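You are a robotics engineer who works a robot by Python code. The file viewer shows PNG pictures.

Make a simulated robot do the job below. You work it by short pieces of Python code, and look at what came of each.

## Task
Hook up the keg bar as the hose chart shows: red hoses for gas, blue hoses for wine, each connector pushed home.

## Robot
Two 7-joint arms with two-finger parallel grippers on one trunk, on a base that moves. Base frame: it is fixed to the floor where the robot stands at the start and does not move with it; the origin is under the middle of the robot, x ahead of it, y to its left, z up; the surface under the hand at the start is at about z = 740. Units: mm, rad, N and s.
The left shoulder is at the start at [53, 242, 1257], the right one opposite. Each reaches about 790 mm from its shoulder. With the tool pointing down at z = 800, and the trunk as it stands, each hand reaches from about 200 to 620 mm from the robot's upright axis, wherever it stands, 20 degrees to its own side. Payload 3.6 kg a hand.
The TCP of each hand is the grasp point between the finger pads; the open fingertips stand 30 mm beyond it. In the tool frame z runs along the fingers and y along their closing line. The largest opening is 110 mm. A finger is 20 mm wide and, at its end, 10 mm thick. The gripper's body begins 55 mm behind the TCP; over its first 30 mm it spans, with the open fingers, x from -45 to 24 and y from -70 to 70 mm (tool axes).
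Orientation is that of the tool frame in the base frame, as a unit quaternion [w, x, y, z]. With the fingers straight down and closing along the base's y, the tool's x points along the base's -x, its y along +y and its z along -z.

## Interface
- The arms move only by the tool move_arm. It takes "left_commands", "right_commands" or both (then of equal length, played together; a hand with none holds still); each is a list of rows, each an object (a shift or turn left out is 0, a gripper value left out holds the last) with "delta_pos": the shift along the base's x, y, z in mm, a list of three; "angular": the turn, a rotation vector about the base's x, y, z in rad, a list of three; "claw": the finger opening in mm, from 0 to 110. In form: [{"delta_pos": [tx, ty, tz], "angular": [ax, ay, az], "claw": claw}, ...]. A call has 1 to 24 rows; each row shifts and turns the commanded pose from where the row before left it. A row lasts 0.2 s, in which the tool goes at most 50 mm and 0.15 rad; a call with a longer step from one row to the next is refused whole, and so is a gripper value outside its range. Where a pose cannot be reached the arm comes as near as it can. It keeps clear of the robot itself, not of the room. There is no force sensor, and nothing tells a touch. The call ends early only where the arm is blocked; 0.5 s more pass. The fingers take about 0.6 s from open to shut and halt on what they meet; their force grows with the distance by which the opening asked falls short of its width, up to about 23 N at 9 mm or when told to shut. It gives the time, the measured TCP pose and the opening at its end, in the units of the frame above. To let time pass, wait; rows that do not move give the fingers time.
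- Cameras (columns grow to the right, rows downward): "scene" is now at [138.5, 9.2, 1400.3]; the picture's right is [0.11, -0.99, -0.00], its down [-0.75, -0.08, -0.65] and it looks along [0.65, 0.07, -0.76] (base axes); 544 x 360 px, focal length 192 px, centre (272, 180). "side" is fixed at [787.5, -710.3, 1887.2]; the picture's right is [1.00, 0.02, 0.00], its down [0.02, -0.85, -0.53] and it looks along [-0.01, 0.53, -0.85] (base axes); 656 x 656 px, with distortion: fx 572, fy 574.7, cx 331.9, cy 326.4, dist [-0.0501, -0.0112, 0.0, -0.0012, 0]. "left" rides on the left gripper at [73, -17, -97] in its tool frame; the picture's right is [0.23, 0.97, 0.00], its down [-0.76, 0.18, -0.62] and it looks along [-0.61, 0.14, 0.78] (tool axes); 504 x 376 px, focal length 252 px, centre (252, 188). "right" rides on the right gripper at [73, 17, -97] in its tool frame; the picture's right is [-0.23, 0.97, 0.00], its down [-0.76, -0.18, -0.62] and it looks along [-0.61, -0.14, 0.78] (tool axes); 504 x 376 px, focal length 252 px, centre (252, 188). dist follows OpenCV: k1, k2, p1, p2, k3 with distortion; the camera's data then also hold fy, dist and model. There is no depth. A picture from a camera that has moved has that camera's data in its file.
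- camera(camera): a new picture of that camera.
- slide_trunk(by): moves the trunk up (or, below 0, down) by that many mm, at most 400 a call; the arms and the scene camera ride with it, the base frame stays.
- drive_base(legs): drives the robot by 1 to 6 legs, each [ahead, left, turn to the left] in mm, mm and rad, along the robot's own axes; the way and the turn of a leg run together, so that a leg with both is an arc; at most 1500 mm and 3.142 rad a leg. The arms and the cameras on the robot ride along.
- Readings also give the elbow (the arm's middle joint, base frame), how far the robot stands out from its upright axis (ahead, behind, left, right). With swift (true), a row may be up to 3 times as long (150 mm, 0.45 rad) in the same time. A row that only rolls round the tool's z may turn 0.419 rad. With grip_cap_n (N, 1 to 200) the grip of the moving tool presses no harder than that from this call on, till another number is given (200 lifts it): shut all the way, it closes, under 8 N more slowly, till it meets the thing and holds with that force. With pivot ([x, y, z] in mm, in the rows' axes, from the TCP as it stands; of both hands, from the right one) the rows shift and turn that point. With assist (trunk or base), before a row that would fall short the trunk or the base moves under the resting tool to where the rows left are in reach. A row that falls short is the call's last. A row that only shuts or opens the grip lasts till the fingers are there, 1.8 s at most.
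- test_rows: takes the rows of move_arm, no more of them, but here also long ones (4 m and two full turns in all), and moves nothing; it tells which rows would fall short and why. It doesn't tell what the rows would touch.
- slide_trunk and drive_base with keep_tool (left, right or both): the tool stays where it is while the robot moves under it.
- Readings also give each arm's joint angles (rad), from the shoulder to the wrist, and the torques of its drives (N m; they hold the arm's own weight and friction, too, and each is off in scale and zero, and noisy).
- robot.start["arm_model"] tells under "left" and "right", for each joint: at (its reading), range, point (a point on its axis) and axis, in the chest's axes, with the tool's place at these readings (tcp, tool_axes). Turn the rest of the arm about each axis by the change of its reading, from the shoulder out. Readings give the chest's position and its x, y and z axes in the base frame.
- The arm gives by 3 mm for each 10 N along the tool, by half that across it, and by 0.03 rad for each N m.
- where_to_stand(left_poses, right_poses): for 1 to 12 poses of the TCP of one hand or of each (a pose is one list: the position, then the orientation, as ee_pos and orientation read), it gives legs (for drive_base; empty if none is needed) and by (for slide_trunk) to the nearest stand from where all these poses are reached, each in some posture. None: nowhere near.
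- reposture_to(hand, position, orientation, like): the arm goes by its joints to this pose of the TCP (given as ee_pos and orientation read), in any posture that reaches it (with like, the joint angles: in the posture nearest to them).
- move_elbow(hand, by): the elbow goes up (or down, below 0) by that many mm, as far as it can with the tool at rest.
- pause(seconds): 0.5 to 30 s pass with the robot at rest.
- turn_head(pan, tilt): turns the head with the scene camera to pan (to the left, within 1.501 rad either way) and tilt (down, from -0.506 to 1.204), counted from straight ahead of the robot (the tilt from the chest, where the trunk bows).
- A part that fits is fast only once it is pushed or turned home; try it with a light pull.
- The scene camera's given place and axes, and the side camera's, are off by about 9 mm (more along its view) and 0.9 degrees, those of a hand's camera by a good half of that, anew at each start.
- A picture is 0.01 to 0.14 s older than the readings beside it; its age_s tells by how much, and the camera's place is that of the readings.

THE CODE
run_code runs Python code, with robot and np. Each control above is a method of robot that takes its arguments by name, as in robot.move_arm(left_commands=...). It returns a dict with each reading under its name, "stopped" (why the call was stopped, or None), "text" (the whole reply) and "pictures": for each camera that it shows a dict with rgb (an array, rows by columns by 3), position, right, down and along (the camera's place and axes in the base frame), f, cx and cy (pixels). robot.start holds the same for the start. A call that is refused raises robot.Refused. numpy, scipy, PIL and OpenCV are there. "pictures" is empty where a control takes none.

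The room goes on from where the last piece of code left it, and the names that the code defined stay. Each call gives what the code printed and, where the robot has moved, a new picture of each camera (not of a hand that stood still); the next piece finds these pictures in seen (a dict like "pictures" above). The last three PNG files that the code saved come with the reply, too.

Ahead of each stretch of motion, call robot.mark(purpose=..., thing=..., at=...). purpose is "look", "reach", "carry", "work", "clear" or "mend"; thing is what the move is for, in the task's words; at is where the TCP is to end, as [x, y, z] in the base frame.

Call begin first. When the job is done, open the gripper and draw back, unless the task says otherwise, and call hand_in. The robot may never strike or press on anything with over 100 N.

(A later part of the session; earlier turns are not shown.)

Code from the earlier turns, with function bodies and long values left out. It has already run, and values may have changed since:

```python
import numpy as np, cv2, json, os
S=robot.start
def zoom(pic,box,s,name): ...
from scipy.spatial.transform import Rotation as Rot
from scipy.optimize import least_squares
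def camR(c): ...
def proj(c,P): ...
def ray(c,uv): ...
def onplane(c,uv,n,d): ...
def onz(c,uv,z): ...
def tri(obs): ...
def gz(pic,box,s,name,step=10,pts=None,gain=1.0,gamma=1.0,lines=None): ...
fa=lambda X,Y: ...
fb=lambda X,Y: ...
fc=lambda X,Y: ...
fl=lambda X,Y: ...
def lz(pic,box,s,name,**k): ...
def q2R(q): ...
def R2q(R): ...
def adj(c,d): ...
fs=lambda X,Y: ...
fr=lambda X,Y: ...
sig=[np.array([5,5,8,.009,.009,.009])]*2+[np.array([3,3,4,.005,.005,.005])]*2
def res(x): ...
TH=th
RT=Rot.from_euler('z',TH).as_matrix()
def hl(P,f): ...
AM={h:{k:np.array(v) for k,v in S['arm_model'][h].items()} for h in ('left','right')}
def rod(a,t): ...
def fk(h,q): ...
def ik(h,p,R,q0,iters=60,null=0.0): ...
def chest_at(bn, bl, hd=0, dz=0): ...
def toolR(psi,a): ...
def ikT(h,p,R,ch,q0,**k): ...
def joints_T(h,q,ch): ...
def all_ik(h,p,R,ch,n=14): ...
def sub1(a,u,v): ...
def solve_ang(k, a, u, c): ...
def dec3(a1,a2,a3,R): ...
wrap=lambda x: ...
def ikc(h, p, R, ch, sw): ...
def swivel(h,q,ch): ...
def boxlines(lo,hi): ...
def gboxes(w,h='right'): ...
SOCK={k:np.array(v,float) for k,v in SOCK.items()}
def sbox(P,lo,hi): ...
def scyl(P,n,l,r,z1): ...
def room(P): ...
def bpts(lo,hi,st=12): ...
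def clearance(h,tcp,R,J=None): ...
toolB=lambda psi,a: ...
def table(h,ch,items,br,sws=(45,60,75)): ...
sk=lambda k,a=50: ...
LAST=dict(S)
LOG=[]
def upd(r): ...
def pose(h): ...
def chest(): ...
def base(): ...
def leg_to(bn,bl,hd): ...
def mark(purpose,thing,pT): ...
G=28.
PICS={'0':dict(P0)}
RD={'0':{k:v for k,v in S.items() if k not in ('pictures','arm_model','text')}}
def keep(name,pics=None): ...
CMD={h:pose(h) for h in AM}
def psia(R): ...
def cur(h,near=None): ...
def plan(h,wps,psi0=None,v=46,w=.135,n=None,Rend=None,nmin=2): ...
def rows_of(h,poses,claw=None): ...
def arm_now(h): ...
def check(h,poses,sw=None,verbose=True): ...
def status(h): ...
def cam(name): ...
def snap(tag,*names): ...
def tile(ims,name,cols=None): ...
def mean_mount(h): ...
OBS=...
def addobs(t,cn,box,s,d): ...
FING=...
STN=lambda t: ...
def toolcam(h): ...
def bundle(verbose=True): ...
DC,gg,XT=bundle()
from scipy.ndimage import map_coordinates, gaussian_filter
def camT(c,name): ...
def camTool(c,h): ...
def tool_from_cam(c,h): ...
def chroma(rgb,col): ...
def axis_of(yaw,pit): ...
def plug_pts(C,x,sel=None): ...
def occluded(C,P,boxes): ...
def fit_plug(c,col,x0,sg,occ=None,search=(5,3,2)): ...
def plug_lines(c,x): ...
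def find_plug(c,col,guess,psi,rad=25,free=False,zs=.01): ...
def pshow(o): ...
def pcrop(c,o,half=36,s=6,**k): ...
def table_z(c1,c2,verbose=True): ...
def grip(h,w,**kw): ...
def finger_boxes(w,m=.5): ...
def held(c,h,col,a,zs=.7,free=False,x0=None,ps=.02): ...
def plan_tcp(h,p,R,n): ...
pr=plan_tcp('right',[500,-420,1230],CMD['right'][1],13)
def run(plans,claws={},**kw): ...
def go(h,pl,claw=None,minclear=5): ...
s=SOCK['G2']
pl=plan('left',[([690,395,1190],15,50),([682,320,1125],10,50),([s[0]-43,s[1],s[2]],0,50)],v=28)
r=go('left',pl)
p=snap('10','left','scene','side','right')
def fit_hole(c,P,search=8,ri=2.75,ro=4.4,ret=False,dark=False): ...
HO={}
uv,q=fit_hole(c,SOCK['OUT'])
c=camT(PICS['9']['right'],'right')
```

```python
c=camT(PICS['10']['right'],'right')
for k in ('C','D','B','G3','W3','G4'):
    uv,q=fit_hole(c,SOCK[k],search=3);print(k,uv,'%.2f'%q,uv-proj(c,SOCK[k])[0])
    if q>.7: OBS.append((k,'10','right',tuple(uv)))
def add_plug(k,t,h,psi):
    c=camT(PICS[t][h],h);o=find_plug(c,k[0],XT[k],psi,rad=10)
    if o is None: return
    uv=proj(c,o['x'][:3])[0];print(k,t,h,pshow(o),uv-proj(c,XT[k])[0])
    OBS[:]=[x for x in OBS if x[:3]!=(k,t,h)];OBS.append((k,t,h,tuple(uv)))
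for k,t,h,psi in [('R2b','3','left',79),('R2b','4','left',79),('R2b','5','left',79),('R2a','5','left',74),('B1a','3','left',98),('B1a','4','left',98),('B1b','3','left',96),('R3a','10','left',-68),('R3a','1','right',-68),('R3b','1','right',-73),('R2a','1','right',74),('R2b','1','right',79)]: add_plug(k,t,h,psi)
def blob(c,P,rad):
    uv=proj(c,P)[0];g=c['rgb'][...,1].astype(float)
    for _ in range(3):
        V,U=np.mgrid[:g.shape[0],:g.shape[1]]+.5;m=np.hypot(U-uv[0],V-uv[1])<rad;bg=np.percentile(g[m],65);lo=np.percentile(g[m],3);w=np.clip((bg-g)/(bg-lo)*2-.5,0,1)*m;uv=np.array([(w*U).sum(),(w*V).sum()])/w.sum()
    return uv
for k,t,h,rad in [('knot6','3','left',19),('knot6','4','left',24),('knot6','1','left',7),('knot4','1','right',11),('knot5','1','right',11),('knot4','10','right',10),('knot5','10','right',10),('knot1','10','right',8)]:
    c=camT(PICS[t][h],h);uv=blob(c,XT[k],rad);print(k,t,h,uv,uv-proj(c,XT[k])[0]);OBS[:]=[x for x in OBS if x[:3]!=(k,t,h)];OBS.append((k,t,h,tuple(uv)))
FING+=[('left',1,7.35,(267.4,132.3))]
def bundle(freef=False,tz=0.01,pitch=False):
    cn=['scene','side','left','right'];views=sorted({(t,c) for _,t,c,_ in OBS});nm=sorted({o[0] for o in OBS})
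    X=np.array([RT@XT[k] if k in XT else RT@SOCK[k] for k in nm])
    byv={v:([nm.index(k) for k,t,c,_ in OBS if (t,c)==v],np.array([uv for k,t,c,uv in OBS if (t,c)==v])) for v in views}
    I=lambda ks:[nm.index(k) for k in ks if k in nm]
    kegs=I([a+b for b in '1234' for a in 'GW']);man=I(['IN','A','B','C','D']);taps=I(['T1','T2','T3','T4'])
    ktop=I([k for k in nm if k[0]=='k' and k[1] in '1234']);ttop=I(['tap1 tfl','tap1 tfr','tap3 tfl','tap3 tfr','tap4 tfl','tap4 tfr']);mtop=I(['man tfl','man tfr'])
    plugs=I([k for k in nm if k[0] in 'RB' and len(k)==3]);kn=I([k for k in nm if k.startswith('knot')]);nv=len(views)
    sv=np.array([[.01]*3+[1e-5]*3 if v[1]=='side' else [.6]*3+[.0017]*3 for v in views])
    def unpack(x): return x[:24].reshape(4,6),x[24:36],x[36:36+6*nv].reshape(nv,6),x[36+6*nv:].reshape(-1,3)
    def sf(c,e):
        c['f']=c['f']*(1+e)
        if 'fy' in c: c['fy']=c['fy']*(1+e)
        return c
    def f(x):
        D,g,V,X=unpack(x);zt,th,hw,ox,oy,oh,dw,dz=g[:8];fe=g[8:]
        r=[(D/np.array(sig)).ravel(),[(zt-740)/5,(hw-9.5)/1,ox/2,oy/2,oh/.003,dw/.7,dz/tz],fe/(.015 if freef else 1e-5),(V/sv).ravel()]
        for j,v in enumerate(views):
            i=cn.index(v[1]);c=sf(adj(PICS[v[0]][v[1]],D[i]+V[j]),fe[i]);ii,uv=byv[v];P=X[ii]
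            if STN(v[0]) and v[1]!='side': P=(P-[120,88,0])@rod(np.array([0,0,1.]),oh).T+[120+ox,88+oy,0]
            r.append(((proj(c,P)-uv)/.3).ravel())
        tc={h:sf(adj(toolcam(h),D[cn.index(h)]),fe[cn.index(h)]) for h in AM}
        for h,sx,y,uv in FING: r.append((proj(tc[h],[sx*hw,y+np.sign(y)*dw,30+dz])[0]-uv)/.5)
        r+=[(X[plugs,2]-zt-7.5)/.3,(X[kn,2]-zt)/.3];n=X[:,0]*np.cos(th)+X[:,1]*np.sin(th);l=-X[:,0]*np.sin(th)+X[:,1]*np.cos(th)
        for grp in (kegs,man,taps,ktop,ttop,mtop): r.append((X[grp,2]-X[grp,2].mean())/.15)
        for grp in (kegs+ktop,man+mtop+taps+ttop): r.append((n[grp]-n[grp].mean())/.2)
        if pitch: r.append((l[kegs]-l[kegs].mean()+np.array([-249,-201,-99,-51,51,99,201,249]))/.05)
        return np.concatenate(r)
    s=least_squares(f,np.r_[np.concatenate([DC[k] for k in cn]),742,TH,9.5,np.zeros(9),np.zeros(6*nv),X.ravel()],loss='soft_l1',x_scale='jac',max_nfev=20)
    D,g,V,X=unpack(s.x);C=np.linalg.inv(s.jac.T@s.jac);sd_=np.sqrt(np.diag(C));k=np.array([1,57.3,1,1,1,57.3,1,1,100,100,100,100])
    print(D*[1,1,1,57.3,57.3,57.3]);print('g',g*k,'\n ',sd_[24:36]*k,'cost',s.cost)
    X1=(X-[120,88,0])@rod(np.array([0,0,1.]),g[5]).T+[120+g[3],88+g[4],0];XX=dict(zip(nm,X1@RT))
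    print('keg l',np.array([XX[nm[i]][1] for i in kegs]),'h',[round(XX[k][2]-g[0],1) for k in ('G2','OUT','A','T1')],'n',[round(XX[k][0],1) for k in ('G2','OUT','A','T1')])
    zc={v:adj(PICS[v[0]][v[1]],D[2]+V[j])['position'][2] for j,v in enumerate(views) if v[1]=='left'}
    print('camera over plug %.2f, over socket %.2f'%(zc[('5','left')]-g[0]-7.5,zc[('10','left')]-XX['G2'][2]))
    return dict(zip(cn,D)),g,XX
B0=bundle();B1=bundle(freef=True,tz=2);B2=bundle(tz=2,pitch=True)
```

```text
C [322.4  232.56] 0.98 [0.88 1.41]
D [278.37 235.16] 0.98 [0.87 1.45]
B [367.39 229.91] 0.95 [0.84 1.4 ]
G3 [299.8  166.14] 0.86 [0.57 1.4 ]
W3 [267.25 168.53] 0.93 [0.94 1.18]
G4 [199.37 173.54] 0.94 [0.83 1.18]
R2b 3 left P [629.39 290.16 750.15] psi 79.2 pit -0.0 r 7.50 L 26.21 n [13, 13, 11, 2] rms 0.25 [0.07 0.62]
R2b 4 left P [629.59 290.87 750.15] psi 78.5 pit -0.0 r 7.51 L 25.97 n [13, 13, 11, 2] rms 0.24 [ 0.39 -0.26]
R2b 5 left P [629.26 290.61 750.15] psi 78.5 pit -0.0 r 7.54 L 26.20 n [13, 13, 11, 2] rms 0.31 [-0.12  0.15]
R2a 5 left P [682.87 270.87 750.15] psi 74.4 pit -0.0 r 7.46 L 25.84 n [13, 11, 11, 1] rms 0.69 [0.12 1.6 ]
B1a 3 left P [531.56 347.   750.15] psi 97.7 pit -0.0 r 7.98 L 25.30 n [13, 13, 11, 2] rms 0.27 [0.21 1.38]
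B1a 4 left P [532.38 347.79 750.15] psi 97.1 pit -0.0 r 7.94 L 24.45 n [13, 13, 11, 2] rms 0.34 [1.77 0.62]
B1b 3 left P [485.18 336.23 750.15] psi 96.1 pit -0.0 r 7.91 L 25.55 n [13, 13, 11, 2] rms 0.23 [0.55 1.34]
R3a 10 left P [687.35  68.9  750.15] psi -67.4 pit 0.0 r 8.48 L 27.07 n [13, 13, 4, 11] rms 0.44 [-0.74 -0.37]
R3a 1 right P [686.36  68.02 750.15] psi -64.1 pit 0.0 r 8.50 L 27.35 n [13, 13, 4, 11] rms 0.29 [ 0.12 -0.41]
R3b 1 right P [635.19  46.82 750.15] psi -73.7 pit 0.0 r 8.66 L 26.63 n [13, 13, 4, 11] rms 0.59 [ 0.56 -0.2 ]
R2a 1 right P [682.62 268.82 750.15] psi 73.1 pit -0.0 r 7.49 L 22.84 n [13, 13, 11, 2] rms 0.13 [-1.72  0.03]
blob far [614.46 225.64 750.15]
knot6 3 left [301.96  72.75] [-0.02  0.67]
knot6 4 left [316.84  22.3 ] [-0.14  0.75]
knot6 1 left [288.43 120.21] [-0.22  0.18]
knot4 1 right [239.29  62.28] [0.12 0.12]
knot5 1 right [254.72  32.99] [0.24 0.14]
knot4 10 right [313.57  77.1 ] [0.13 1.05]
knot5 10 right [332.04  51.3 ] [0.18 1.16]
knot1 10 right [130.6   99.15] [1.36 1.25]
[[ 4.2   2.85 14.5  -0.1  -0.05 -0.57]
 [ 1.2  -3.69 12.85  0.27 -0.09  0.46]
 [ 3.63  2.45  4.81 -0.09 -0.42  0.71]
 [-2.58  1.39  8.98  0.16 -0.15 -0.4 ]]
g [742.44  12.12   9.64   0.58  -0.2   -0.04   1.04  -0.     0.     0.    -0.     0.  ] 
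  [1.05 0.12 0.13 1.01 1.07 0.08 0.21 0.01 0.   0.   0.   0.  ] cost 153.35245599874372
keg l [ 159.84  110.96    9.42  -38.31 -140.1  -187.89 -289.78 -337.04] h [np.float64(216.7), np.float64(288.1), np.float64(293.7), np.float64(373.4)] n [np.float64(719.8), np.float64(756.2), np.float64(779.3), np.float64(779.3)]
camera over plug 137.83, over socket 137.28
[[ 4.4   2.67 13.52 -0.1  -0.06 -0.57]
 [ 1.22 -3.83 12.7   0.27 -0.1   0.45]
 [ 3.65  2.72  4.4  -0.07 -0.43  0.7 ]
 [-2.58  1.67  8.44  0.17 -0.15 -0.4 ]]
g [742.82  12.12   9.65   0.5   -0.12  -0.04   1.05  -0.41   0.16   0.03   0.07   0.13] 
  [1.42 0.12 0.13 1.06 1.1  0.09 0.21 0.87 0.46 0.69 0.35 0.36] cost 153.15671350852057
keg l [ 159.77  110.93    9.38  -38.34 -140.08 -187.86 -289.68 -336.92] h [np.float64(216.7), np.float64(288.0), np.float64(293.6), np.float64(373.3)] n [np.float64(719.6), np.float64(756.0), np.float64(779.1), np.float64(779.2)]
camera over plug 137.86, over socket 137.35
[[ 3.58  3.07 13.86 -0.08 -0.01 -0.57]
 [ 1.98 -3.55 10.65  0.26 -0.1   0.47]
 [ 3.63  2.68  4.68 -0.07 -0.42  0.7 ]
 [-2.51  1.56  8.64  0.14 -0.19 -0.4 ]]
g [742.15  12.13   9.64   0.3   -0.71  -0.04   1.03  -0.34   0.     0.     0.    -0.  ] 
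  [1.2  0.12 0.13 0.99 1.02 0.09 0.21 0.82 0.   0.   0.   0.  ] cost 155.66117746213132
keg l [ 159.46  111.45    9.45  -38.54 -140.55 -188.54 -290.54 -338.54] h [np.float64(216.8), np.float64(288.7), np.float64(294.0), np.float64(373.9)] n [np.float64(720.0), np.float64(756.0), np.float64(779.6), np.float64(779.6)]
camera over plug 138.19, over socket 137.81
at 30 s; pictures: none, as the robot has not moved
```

```python
DC,gg,XT=B2;ZT=gg[0]
for k in SOCK:
    if k in XT: SOCK[k]=XT[k].copy()
SOCK['T2']=(SOCK['T1']+SOCK['T3'])/2;KL=[(SOCK['G%d'%i][1]+SOCK['W%d'%i][1])/2 for i in (1,2,3,4)]
print({k:v.round(1).tolist() for k,v in SOCK.items()})
def finger_boxes(w,m=.5): return [((-10-m,w/2-m,-45),(10+m,w/2+12,30+m)),((-10-m,-w/2-12,-45),(10+m,-w/2+m,30+m))]
def gcam(c,h,a):
    Rg=toolB(0,a);ct=camTool(c,h);cg=dict(ct);cg['position']=Rg@(ct['position']-[0,0,G])
    for k in('right','down','along'): cg[k]=Rg@ct[k]
    return cg,ct,Rg
def held(c,h,H,zs=.01,ps=.001):
    cg,ct,Rg=gcam(c,h,H['a']);occ=lambda P:occluded(ct['position'],P@Rg+[0,0,G],finger_boxes(2*H['r']+.4,m=.3))
    o=fit_plug(cg,H['col'],[H.get('x',0),0,H['z'],0,0,H['r'],H['L']],[4,.3,zs,.02,ps,.05,.1],occ=occ,search=(6,3,2,2));return o,cg
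def cam_rel(c,h,keys,search=8,rot=.002):
    """camera pose in the bar's frame from socket rings"""
    ct=camT(c,h);ks=[];uvs=[]
    for k in keys:
        uv=proj(ct,SOCK[k])[0]
        if not(10<uv[0]<494 and 8<uv[1]<200): continue
        uv2,q=fit_hole(ct,SOCK[k],search=search,ri=2.85,ro=4.35)
        if q>.75: ks.append(k);uvs.append(uv2)
        else: print('poor ring',k,'%.2f'%q)
    P=np.array([SOCK[k] for k in ks]);uvs=np.array(uvs)
    f=lambda d:np.r_[((proj(adj(ct,d),P)-uvs)/.15).ravel(),d[:3]/[2,2,1.5],d[3:]/rot]
    s=least_squares(f,np.zeros(6),x_scale=[1,1,1,.01,.01,.01]);c2=adj(ct,s.x)
    print('rings',ks,'cam shift',c2['position']-ct['position'],np.degrees(s.x[3:]),'res %.2f'%(np.abs(s.fun[:-6]).max()*.15),'sd z %.2f'%np.sqrt(np.linalg.inv(s.jac.T@s.jac)[2,2]))
    return c2,dict(zip(ks,uvs))
def plug_world(c2,cg,o):
    R=camR(c2)@camR(cg).T;x=o['x'];return c2['position']+R@(x[:3]-cg['position']),R@axis_of(x[3],x[4])
cg,_,_=gcam(PICS['10']['left'],'left',50);print(cg['position'])
H=dict(col='R',r=7.5,L=26.1,a=50,z=cg['position'][2]-138.1)
for t in ('6','9','10'):
    o,cg=held(PICS[t]['left'],'left',H);print(t,pshow(o))
c2,uvs=cam_rel(PICS['10']['left'],'left',['W1','G2','W2','G3'])
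P,d=plug_world(c2,cg,o);print('body front - socket',P+d*H['L']/2-SOCK['G2'],'pin tip',P+d*(H['L']/2+9)-SOCK['G2'],d)
tile([pcrop(cg,o,half=45,s=8),gz(cg,(205,100,295,190),8,None,gamma=.6)],'a.png')
```

```text
{'T1': [779.6, 136.2, 1116.0], 'T2': [779.6, -14.2, 1116.0], 'T3': [779.6, -164.6, 1116.0], 'T4': [779.6, -315.1, 1116.0], 'IN': [779.6, 70.6, 1036.1], 'A': [779.6, 0.8, 1036.2], 'B': [779.6, -59.4, 1036.2], 'C': [779.6, -119.5, 1036.2], 'D': [779.6, -179.6, 1036.2], 'OUT': [756.0, 280.9, 1030.8], 'G1': [720.1, 159.5, 958.9], 'W1': [720.0, 111.5, 958.9], 'G2': [720.0, 9.5, 958.9], 'W2': [720.0, -38.5, 958.9], 'G3': [719.9, -140.5, 958.9], 'W3': [720.0, -188.5, 959.0], 'G4': [719.9, -290.5, 958.9], 'W4': [719.9, -338.5, 958.9]}
[-27.08  12.79 137.49]
6 P [-0.44  0.08 -0.61] psi -0.9 pit 0.0 r 7.48 L 25.97 n [1, 1, 11, 2] rms 0.61
9 P [-0.48 -0.49 -0.61] psi 1.0 pit 0.0 r 7.54 L 26.08 n [1, 1, 11, 1] rms 0.47
10 P [-0.56 -0.36 -0.61] psi 3.3 pit -0.0 r 7.52 L 26.19 n [11, 0, 11, 1] rms 0.36
rings ['W1', 'G2', 'W2', 'G3'] cam shift [ 0.11 -0.16 -1.92] [-0.01 -0.02 -0.01] res 0.04 sd z 0.14
body front - socket [-30.66  -0.92  -0.07] pin tip [-21.68  -0.45  -0.05] [1.   0.05 0.  ]
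at 30 s; pictures: a.png
```

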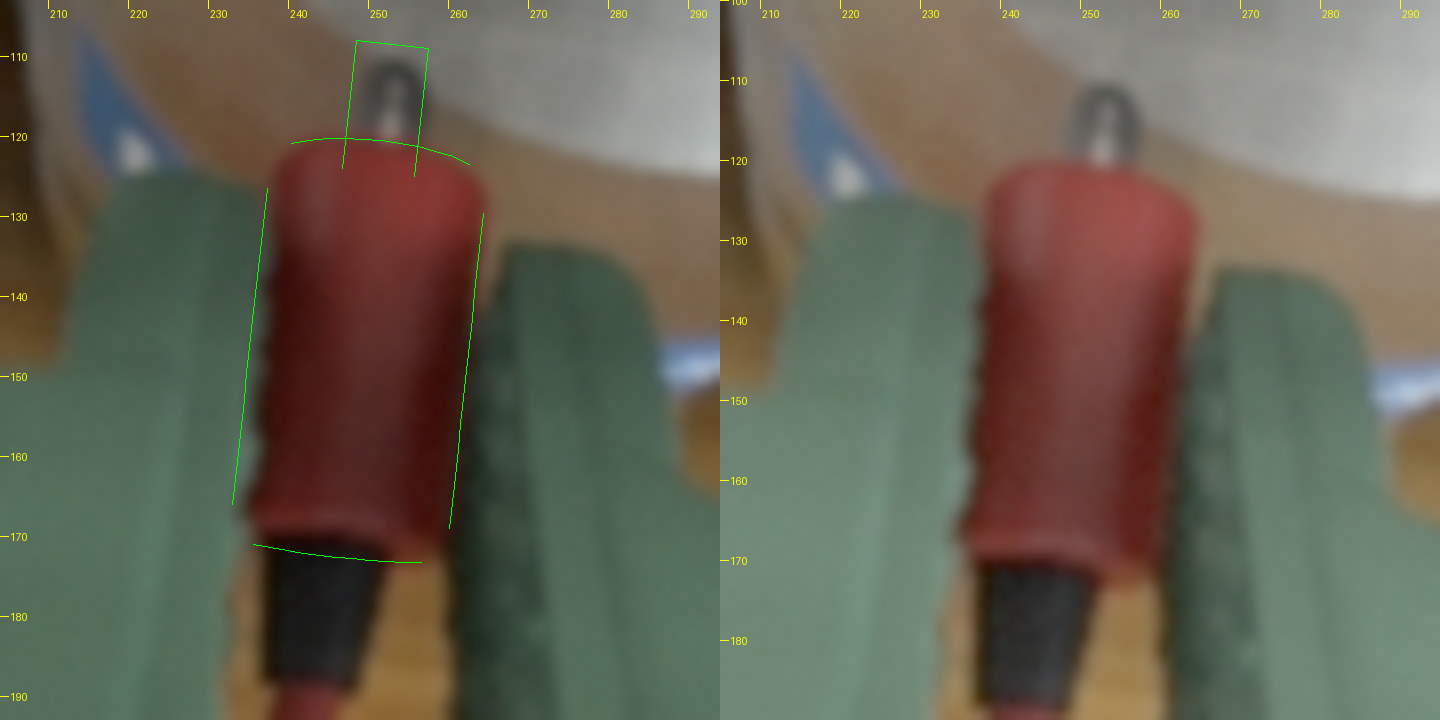

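```python
for uv in ((252.9,114.5),(242.8,187.5),(253.3,110.2)): print(onz(cg,uv,H['z']))
Y0={'left':onz(cg,(252.9,114.5),H['z'])[1]}
def held(c,h,H,zs=.01,ps=.001):
    cg,ct,Rg=gcam(c,h,H['a']);occ=lambda P:occluded(ct['position'],P@Rg+[0,0,G],finger_boxes(2*H['r']+.4,m=.3))
    o=fit_plug(cg,H['col'],[H.get('x',0),Y0[h],H['z'],0,0,H['r'],H['L']],[4,.02,zs,.001,ps,.05,.1],occ=occ,search=(6,3,2,2));return o,cg
o,cg=held(PICS['10']['left'],'left',H);print(pshow(o))
P,d=plug_world(c2,cg,o);err=P+d*(H['L']/2+7)-SOCK['G2'];print(err,d)
def shift(h,dp,n=2,claw=None,wt=None):
    p,R=CMD[h];wt=np.cumsum(wt if wt is not None else np.ones(n));wt=wt/wt[-1]
    return run({h:[(p+np.array(dp,float)*s,R) for s in wt]},{h:claw})
mark('work','red hose connector into Riesling GAS',SOCK['G2']-[13,0,0]-G*toolB(0,50)[:,2])
gap=SOCK['G2'][0]-(P+d*H['L']/2)[0]
p0,R0=CMD['left'];e=np.array([0,-err[1],-err[2]])
r=run({'left':[(p0+e*s+[x,0,0],R0) for s,x in ((.7,7),(1,15),(1,gap-11),(1,gap-8),(1,gap-5))]});status('left');print(LAST['left_joint torques'],RD['10']['left_joint torques'])
p=snap('11','left');o,cg=held(p['left'],'left',H);print(pshow(o))
c2,uvs=cam_rel(p['left'],'left',['W1','W2','G3']);P,d=plug_world(c2,cg,o);print('front-socket',P+d*H['L']/2-SOCK['G2'])
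gz(p['left'],(200,70,310,190),8,'a.png',gamma=.6,pts=proj(c2,SOCK['G2']))
```

```text
[18.23  0.44 -0.61]
[-22.66  -0.7   -0.61]
[20.64  0.61 -0.61]
P [-0.61  0.43 -0.61] psi -0.0 pit -0.0 r 7.56 L 26.11 n [3, 0, 11, 1] rms 0.57
[-23.7   -0.91  -0.05] [ 1.   -0.01  0.  ]
left tip [701.45   8.88 959.51] psi,a [-0.3 49.8] lag [-0.68 -1.14  0.74] [-0.27 -0.19 -0.34] w 14.7 sw 96 q [ 1.55 -0.1  -1.58  1.44  1.25 -1.74 -1.16] [(34, 'grip-keg2'), (77, 'cam-tap2')]
[17.61, -1.84, 5.43, -0.91, -1.17, -0.12, 0.01] [16.24, -2.83, 5.44, 0.75, -0.67, -0.09, 0.09]
P [-0.59  0.43 -0.61] psi 0.0 pit -0.0 r 7.92 L 26.12 n [13, 0, 11, 1] rms 0.71
rings ['W1', 'W2', 'G3'] cam shift [-0.82  1.63  0.38] [-0.06  0.29  0.06] res 0.19 sd z 0.11
front-socket [-7.46  0.06 -0.  ]
at 31 s; pictures: scene, left, side, a.png
```

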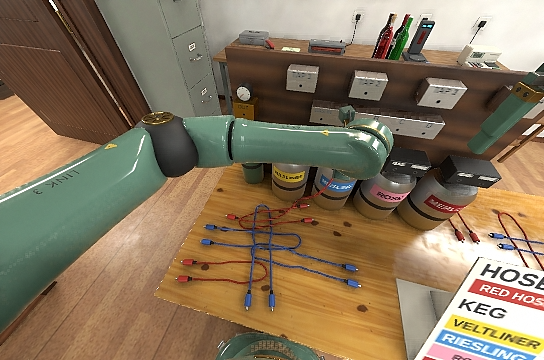

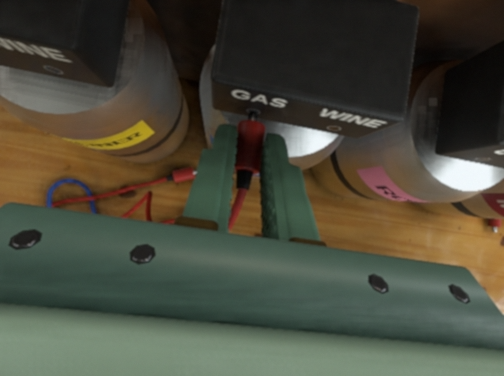

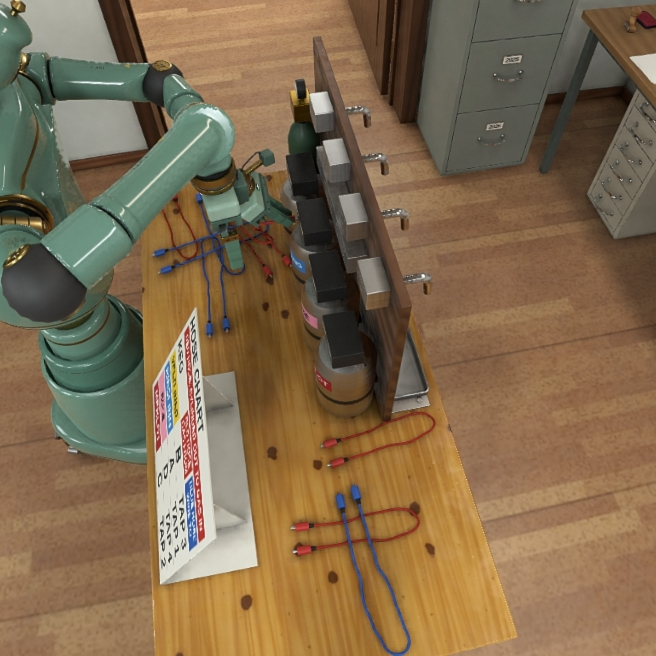

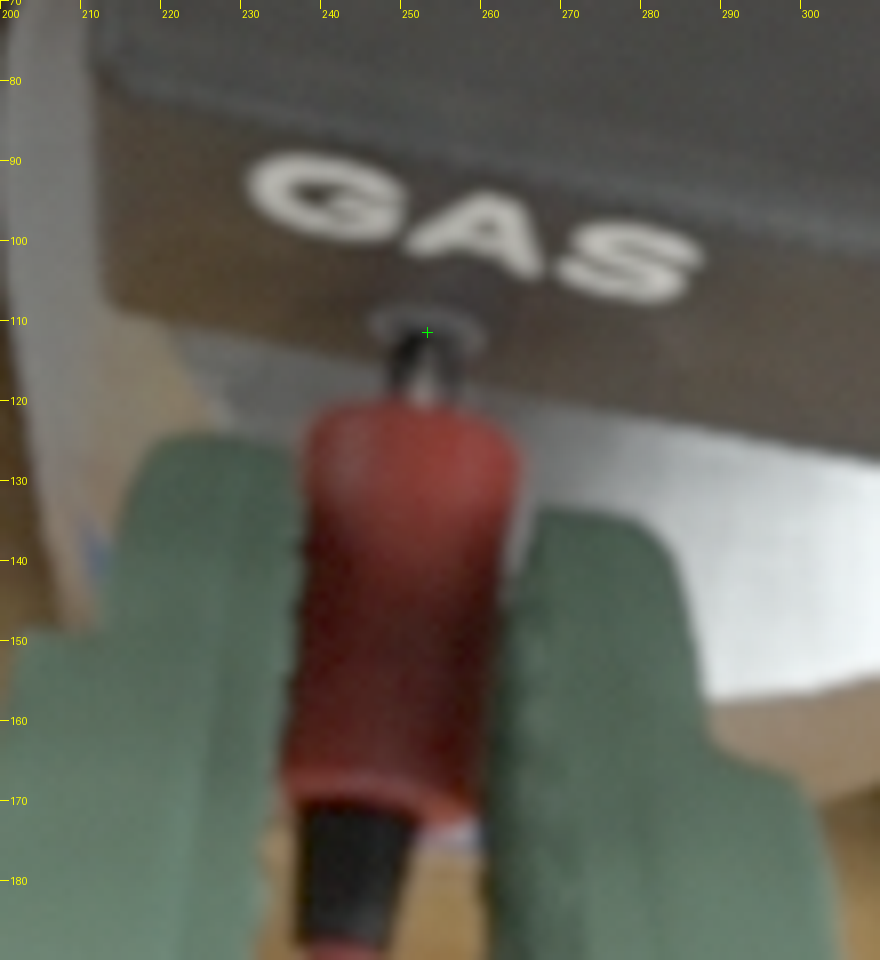

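```python
def jac(h,rd,P=None):
    q=np.array(rd[h+'_joint angles']);u,_,vt=np.linalg.svd(np.array(rd['chest axes']).T);Rc=RT.T@u@vt;pc=RT.T@np.array(rd['chest position'])
    pp,RR,ax,ps=fk(h,q);tip=pp+RR[:,2]*G;return np.cross(ax,tip-ps)@Rc.T/1000,ax@Rc.T,ps@Rc.T+pc,tip@Rc.T+pc
J=jac('left',RD['11'])[0];print(J.T*10)
print(np.array(RD['11']['left_joint torques'])-RD['10']['left_joint torques'])
def grav_basis(h,rd):
    J,ax,ps,tip=jac(h,rd);B=[]
    for P,n in ((ps[3],3),((ps[3]+ps[1])/2,3),(ps[5],5),((ps[3]+ps[5])/2,4),(ps[5]*.5+tip*.5,7)):
        t=np.cross(ax,P-ps)[:,2]*9.81/1000;t[n:]=0;B.append(t)
    return np.array(B).T
free=[x for x in LOG[1:]];A=np.vstack([grav_basis('left',x) for x in free[:-1]]);b=np.concatenate([x['left_joint torques'] for x in free[:-1]])
m=np.linalg.lstsq(A,b,rcond=1e-3)[0];print(m)
for x in free: print(x['time'],np.array(x['left_joint torques'])-grav_basis('left',x)@m)
```

```text
[[ 2.24  2.9   0.56 -2.75 -1.64 -0.59 -0.  ]
 [ 0.3   5.55 -1.39 -2.43 -0.25 -1.73  0.  ]
 [ 4.82 -0.59  3.13  0.47 -1.39 -0.49 -0.  ]]
[ 1.37  0.99 -0.01 -1.66 -0.5  -0.03 -0.08]
[2.44 1.22 0.24 1.34 0.78]
3.8 [ 0.15 -0.01 -1.1  -0.86 -0.03  0.19  0.03]
6.7 [-0.27 -0.51 -1.07 -0.42  0.1  -0.    0.05]
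8.6 [-0.18 -1.82 -0.52 -0.08 -0.02  0.11  0.04]
10.0 [ 0.63 -0.96 -0.97  0.4  -0.    0.07  0.06]
11.2 [ 0.11 -1.54 -1.06  0.41 -0.09  0.12  0.1 ]
11.7 [ 0.69 -1.77 -0.92  0.22 -0.02  0.07  0.1 ]
14.7 [ 2.3  -1.82 -0.81 -0.44  0.04 -0.05  0.1 ]
19.4 [ 0.64  1.04 -0.49 -0.84 -0.18  0.13  0.08]
24.0 [ 0.09  0.14 -0.43 -0.47 -0.05  0.16  0.03]
29.7 [-0.68 -1.6  -0.8   0.01 -0.13  0.14  0.09]
31.4 [ 0.32 -0.56 -0.72 -1.66 -0.64  0.07  0.01]
at 31 s; pictures: none, as the robot has not moved
```

```python
GM={'left':m}
def force(h,ref,rd=None):
    rd=rd or LAST;f=lambda x:np.array(x[h+'_joint torques'])-grav_basis(h,x)@GM['left'];d=f(rd)-f(ref);W=1/np.array([.5,.5,.25,.3,.08,.06,.05])
    return np.linalg.lstsq(jac(h,rd)[0]*W[:,None],d*W,rcond=None)[0]
print(force('left',RD['10'],RD['11']))
r=shift('left',[4,0,0],2);status('left');print(force('left',RD['10']))
p=snap('12','left');o,cg=held(p['left'],'left',H);print(pshow(o))
c2,uvs=cam_rel(p['left'],'left',['W1','W2','G3']);P,d=plug_world(c2,cg,o);print('front-socket',P+d*H['L']/2-SOCK['G2'])
tile([gz(PICS[t]['left'],(220,85,290,195),9,None,gamma=.6) for t in ('11','12')],'a.png')
```

```text
[ 4.84 -0.76 -1.42]
left tip [700.08   9.77 959.34] psi,a [-0. 50.] lag [-5.96 -0.46  0.64] [ 0.    0.03 -0.01] w 14.7 sw 96 q [ 1.55 -0.1  -1.58  1.42  1.25 -1.73 -1.17] [(35, 'grip-keg2'), (78, 'cam-tap2')]
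[11.57 -2.82 -3.01]
P [-0.61  0.42 -0.61] psi 0.0 pit -0.0 r 7.89 L 26.06 n [13, 0, 11, 1] rms 0.86
poor ring G3 0.53
rings ['W1', 'W2'] cam shift [ 0.17  1.   -1.21] [-0.   -0.01  0.02] res 0.01 sd z 0.16
front-socket [-6.84 -0.09  0.23]
at 33 s; pictures: scene, side, a.png
```

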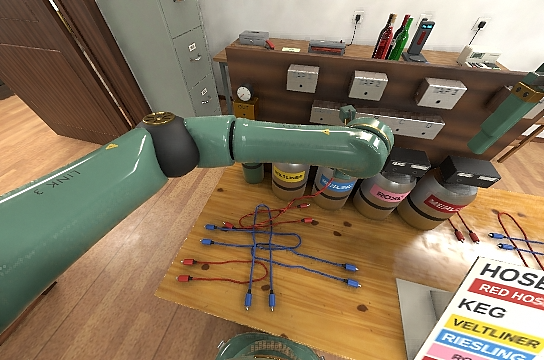

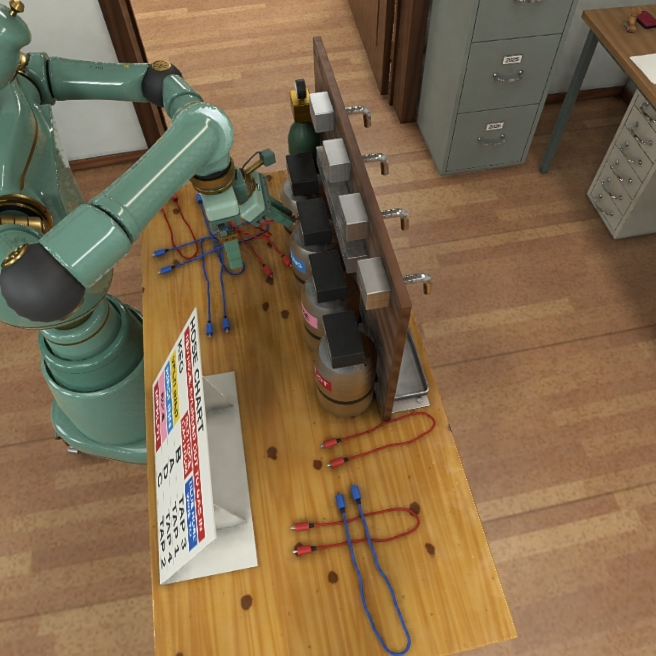

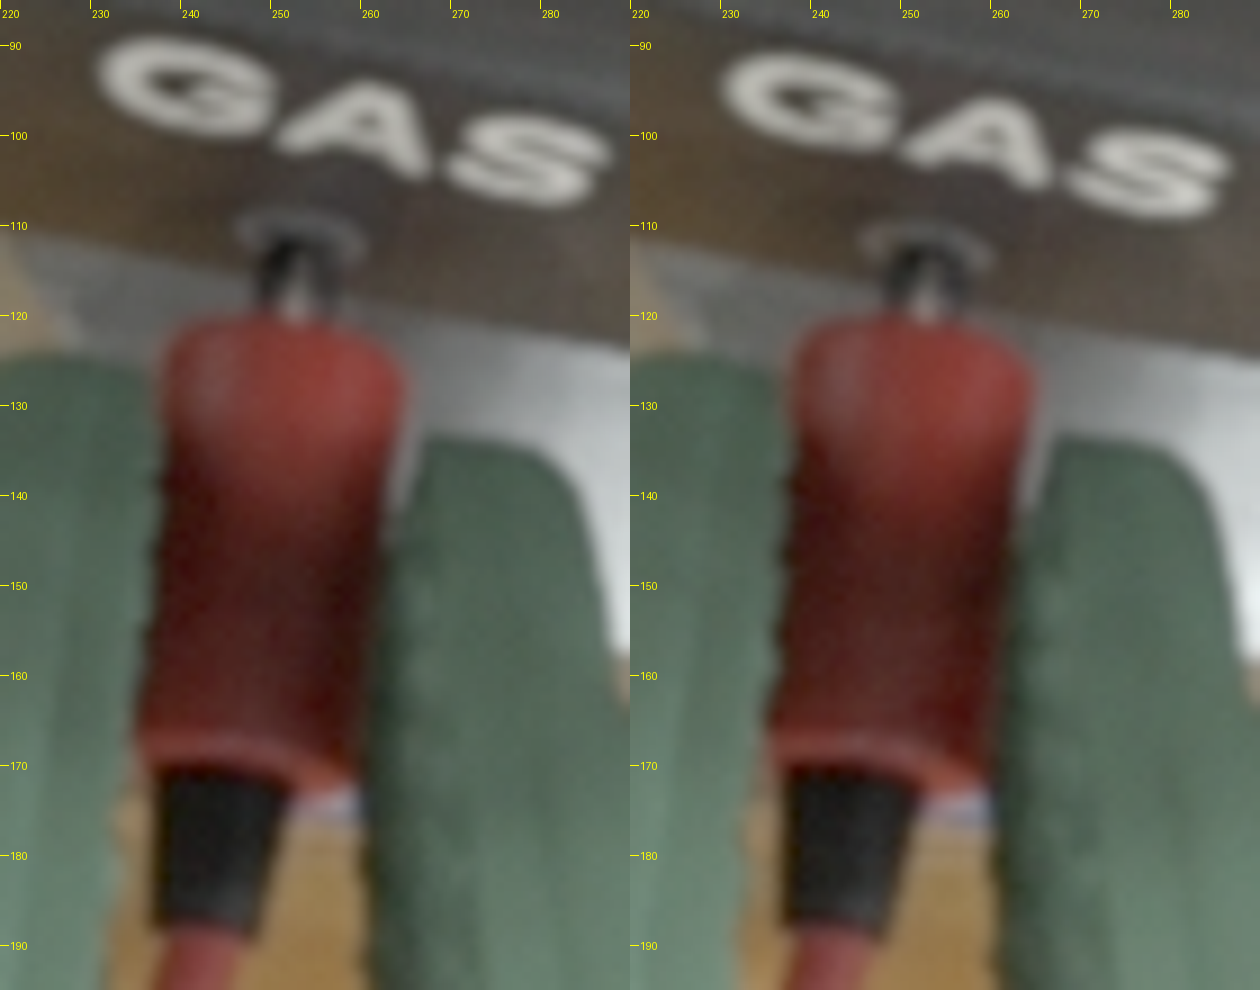

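```python
r=shift('left',[4,.6,1.0],2);status('left');print(force('left',RD['10']))
p=snap('13','left');o,cg=held(p['left'],'left',H);print(pshow(o))
c2,uvs=cam_rel(p['left'],'left',['W1','W2','G3']);P,d=plug_world(c2,cg,o);print('front-socket',P+d*H['L']/2-SOCK['G2'])
tile([gz(PICS[t]['left'],(220,85,290,195),9,None,gamma=.6) for t in ('12','13')],'a.png')
```

```text
left tip [705.09  10.03 960.67] psi,a [-0.3 50.3] lag [-4.85 -0.62  1.04] [-0.22  0.27 -0.33] w 14.7 sw 96 q [ 1.56 -0.1  -1.58  1.41  1.25 -1.72 -1.18] [(30, 'grip-keg2'), (72, 'cam-tap2')]
[12.16 -3.28 -1.42]
P [-0.22  0.43 -0.61] psi -0.0 pit -0.0 r 7.61 L 26.19 n [4, 0, 11, 1] rms 0.79
poor ring G3 0.07
rings ['W1', 'W2'] cam shift [-1.85  0.78 -1.76] [-0.02  0.   -0.03] res 0.01 sd z 0.16
front-socket [-2.85  0.07  0.98]
at 34 s; pictures: scene, left, side, a.png
```

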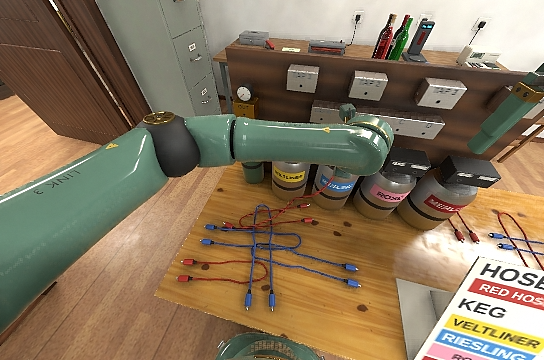

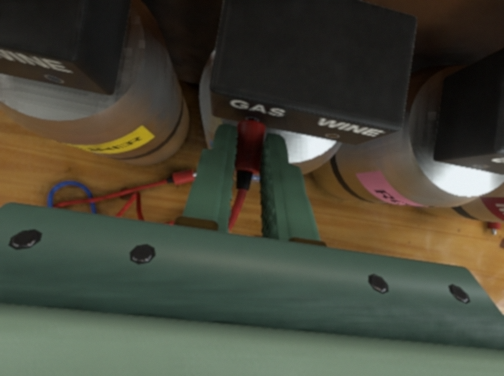

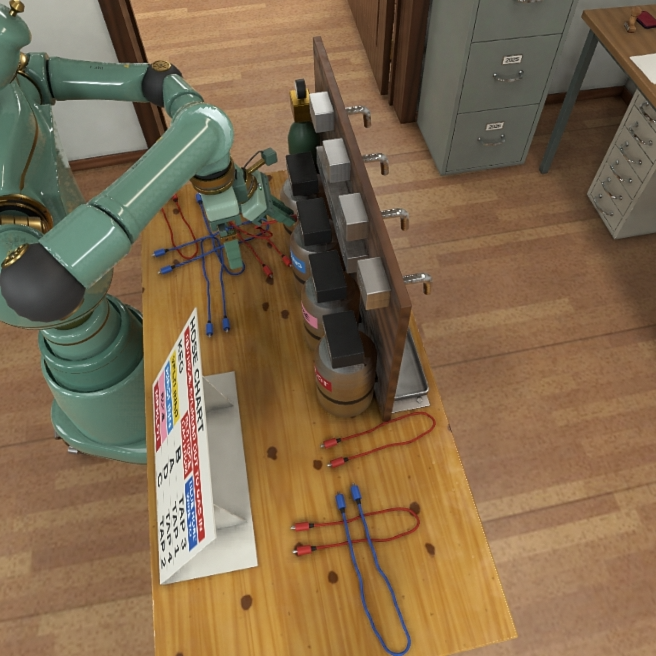

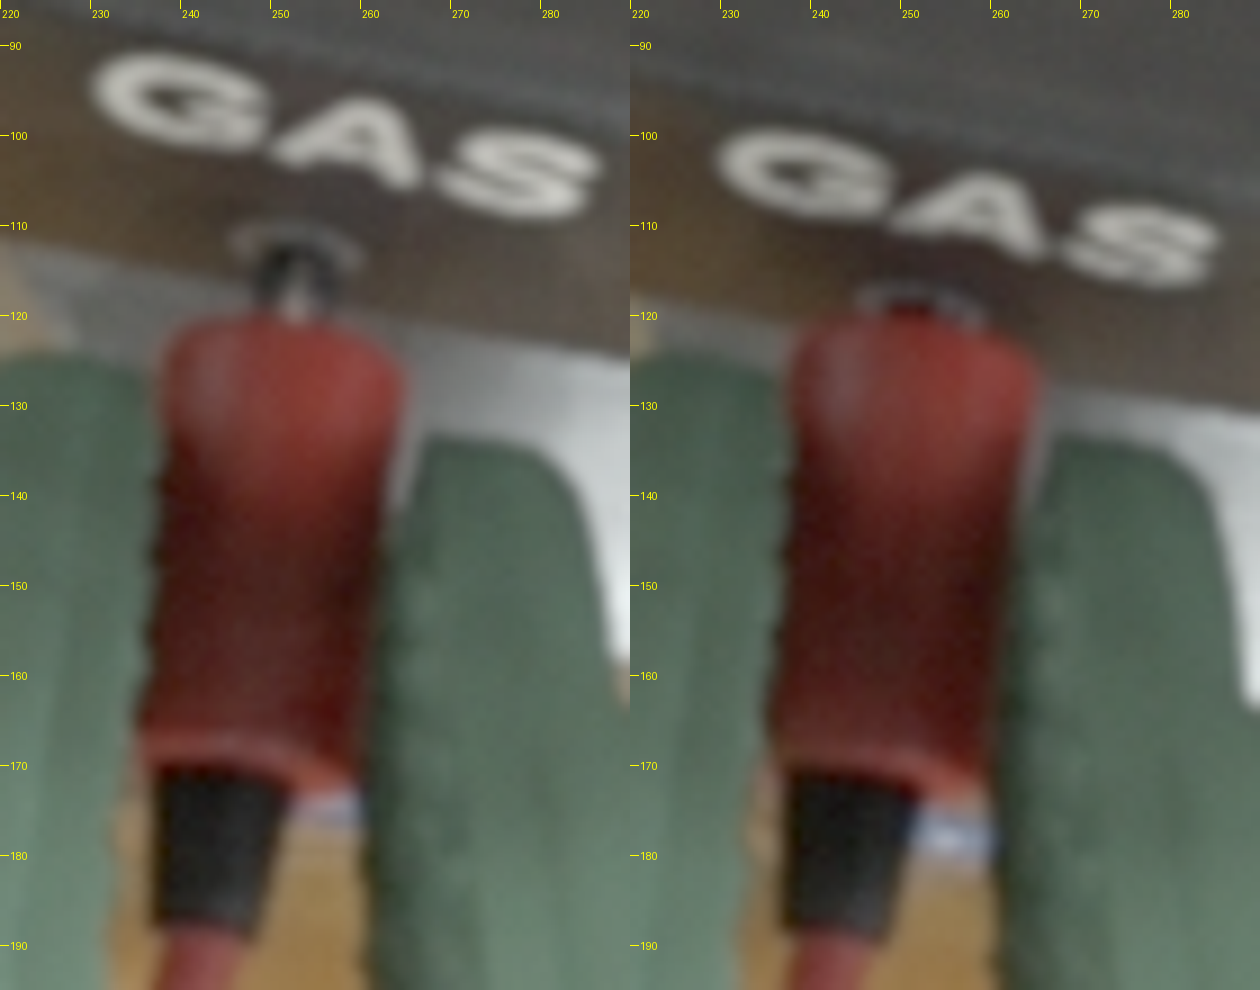

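```python
r=shift('left',[6,0,0],2);status('left');print(force('left',RD['10']))
p=snap('14','left');o,cg=held(p['left'],'left',H);print(pshow(o))
c2,uvs=cam_rel(p['left'],'left',['W1','W2','G3']);P,d=plug_world(c2,cg,o);print('front-socket',P+d*H['L']/2-SOCK['G2'])
tile([gz(PICS[t]['left'],(220,85,290,195),9,None,gamma=.6) for t in ('13','14')],'a.png')
```

```text
left tip [707.24   8.51 959.69] psi,a [-0.4 50.5] lag [-8.62 -2.12  0.14] [-0.15  0.52 -0.44] w 14.6 sw 96 q [ 1.56 -0.11 -1.57  1.38  1.25 -1.71 -1.21] [(28, 'grip-keg2'), (69, 'cam-tap2')]
[17.98 -3.46  1.04]
P [ 0.21  0.42 -0.61] psi -0.0 pit -0.0 r 7.54 L 26.20 n [4, 1, 11, 1] rms 0.83
poor ring W2 0.68
poor ring G3 0.07
rings ['W1'] cam shift [-0.61  0.49  0.05] [-0.   -0.01 -0.  ] res 0.00 sd z 1.26
front-socket [ 1.05 -0.    1.11]
at 35 s; pictures: scene, left, side, a.png
```

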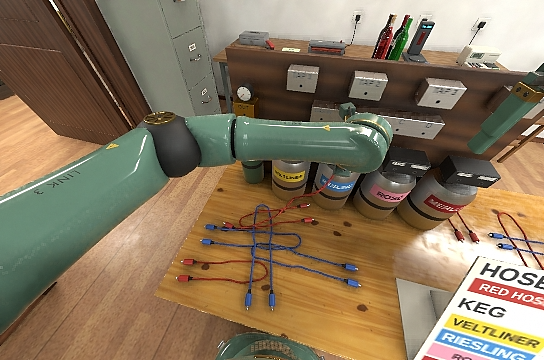

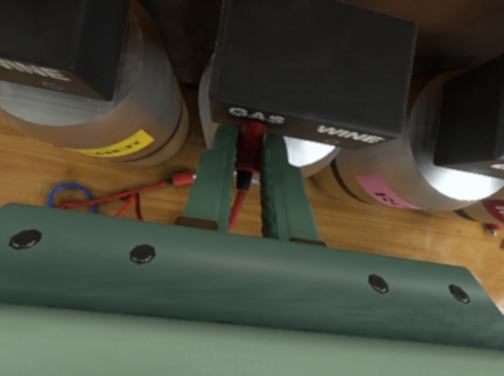

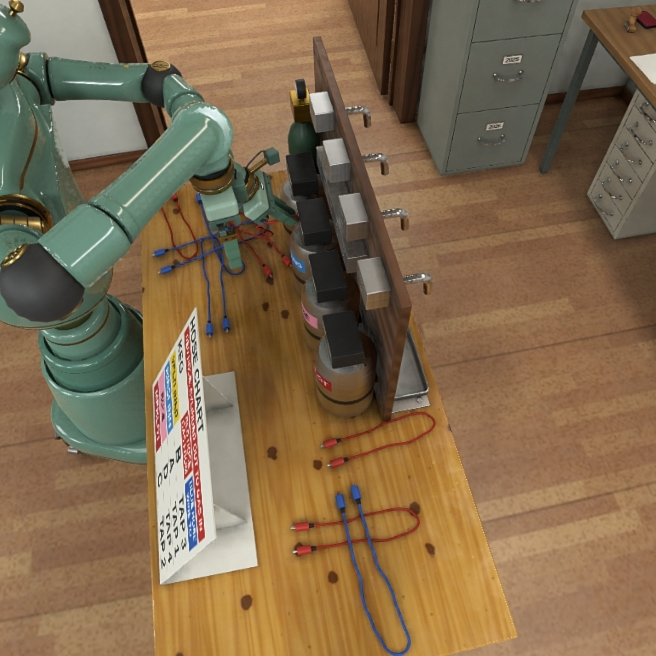

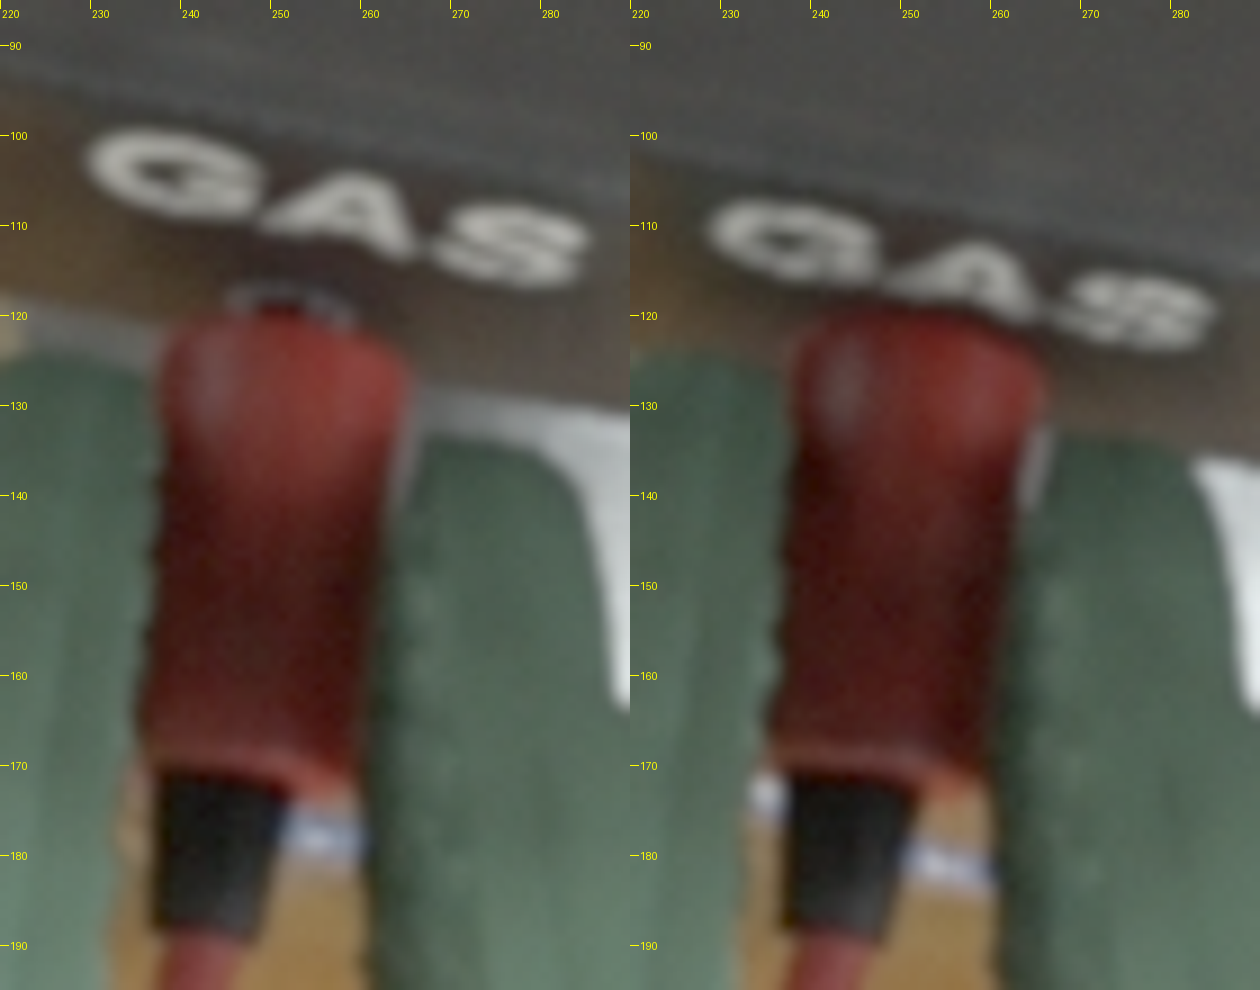

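```python
def face_track(cref,c,h,key,shift0,lr=None,zr=None):
    """pose of camera c from the face's pattern, given a located reference camera"""
    s=SOCK[key];ct=camT(c,h);keg=key[0] in 'GW'
    if lr is None: lr=((-70,22) if key[0]=='G' else (-22,70)) if keg else (-24,24)
    if zr is None: zr=(7.5,24) if keg else (8,27)
    L,Z=np.meshgrid(np.arange(*lr,.5),np.arange(*zr,.7));P=np.c_[0*L.ravel()+s[0],L.ravel()+s[1],Z.ravel()+s[2]]
    def prep(c,sv):
        g=np.log(c['rgb'].astype(float).mean(2)+10);return gaussian_filter(g,(sv,.6))-gaussian_filter(g,(2.5*sv+1,4))
    ang=lambda cc:(s[0]-cc['position'][0])
    ct=dict(ct);ct['position']=cref['position']+shift0
    g0=prep(cref,.9*np.sqrt(max((ang(cref)/ang(ct))**2-1,0))+.3);g1=prep(ct,.3);smp=lambda g,uv:map_coordinates(g,[uv[:,1]-.5,uv[:,0]-.5],order=1,mode='nearest')
    a=smp(g0,proj(cref,P));a=(a-a.mean())/a.std()
    def at(d):
        c2=dict(ct);c2['position']=ct['position']+d;return c2
    def f(d):
        b=smp(g1,proj(at(d),P));return np.r_[(b-b.mean())/b.std()-a,d[2]*3]
    best=min(([x,y,0] for x in np.arange(-9,4,.7) for y in np.arange(-3,3.1,1)),key=lambda d:(f(np.array(d,float))**2).sum())
    o=least_squares(f,np.array(best,float)+1e-3,diff_step=None,jac='3-point');return at(o.x),1-np.mean(o.fun[:-1]**2)/2
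cref,_=cam_rel(PICS['10']['left'],'left',['W1','G2','W2','G3']);o0,cg=held(PICS['10']['left'],'left',H)
for t,sh in (('11',25),('12',29),('13',30),('14',33)):
    c2,q=face_track(cref,PICS[t]['left'],'left','G2',np.array([sh,1,.5]));P,d=plug_world(c2,cg,o0);print(t,'%.2f'%q,P+d*H['L']/2-SOCK['G2'])
```

```text
rings ['W1', 'G2', 'W2', 'G3'] cam shift [ 0.11 -0.16 -1.92] [-0.01 -0.02 -0.01] res 0.04 sd z 0.14
11 0.94 [-7.5   0.14  0.14]
12 0.93 [-6.79 -0.09  0.31]
13 0.94 [-3.23  0.28  1.29]
14 0.93 [0.41 0.33 0.76]
at 35 s; pictures: none, as the robot has not moved
```

```python
r=shift('left',[-11.5,0,0],2);status('left');print(force('left',RD['10']))
p=snap('15','left')
c2,q=face_track(cref,p['left'],'left','G2',np.array([32,1,.5]));P,d=plug_world(c2,cg,o0);print('%.2f'%q,P+d*H['L']/2-SOCK['G2'])
tile([gz(PICS[t]['left'],(220,85,290,195),6,None,gamma=.6) for t in ('14','15')],'a.png')
c=camT(PICS['10']['scene'],'scene');A=onz(c,(170+276/5,120+481/5),ZT+7.5);B=onz(c,(170+338/5,120+490/5),ZT+7.5);print(A,B,np.degrees(np.arctan2(*(A-B)[[1,0]])))
```

```text
left tip [708.26   9.02 959.33] psi,a [-0.3 49.4] lag [ 3.49 -1.64 -0.56] [-0.2  -0.57 -0.3 ] w 14.6 sw 96 q [ 1.55 -0.1  -1.58  1.42  1.23 -1.72 -1.18] [(27, 'grip-keg2'), (71, 'cam-tap2')]
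[-5.56  1.54 -0.64]
0.93 [0.4  0.41 0.79]
[582.09 317.47 749.65] [586.08 274.84 749.65] 95.35039848298551
at 36 s; pictures: scene, right, side, a.png
```

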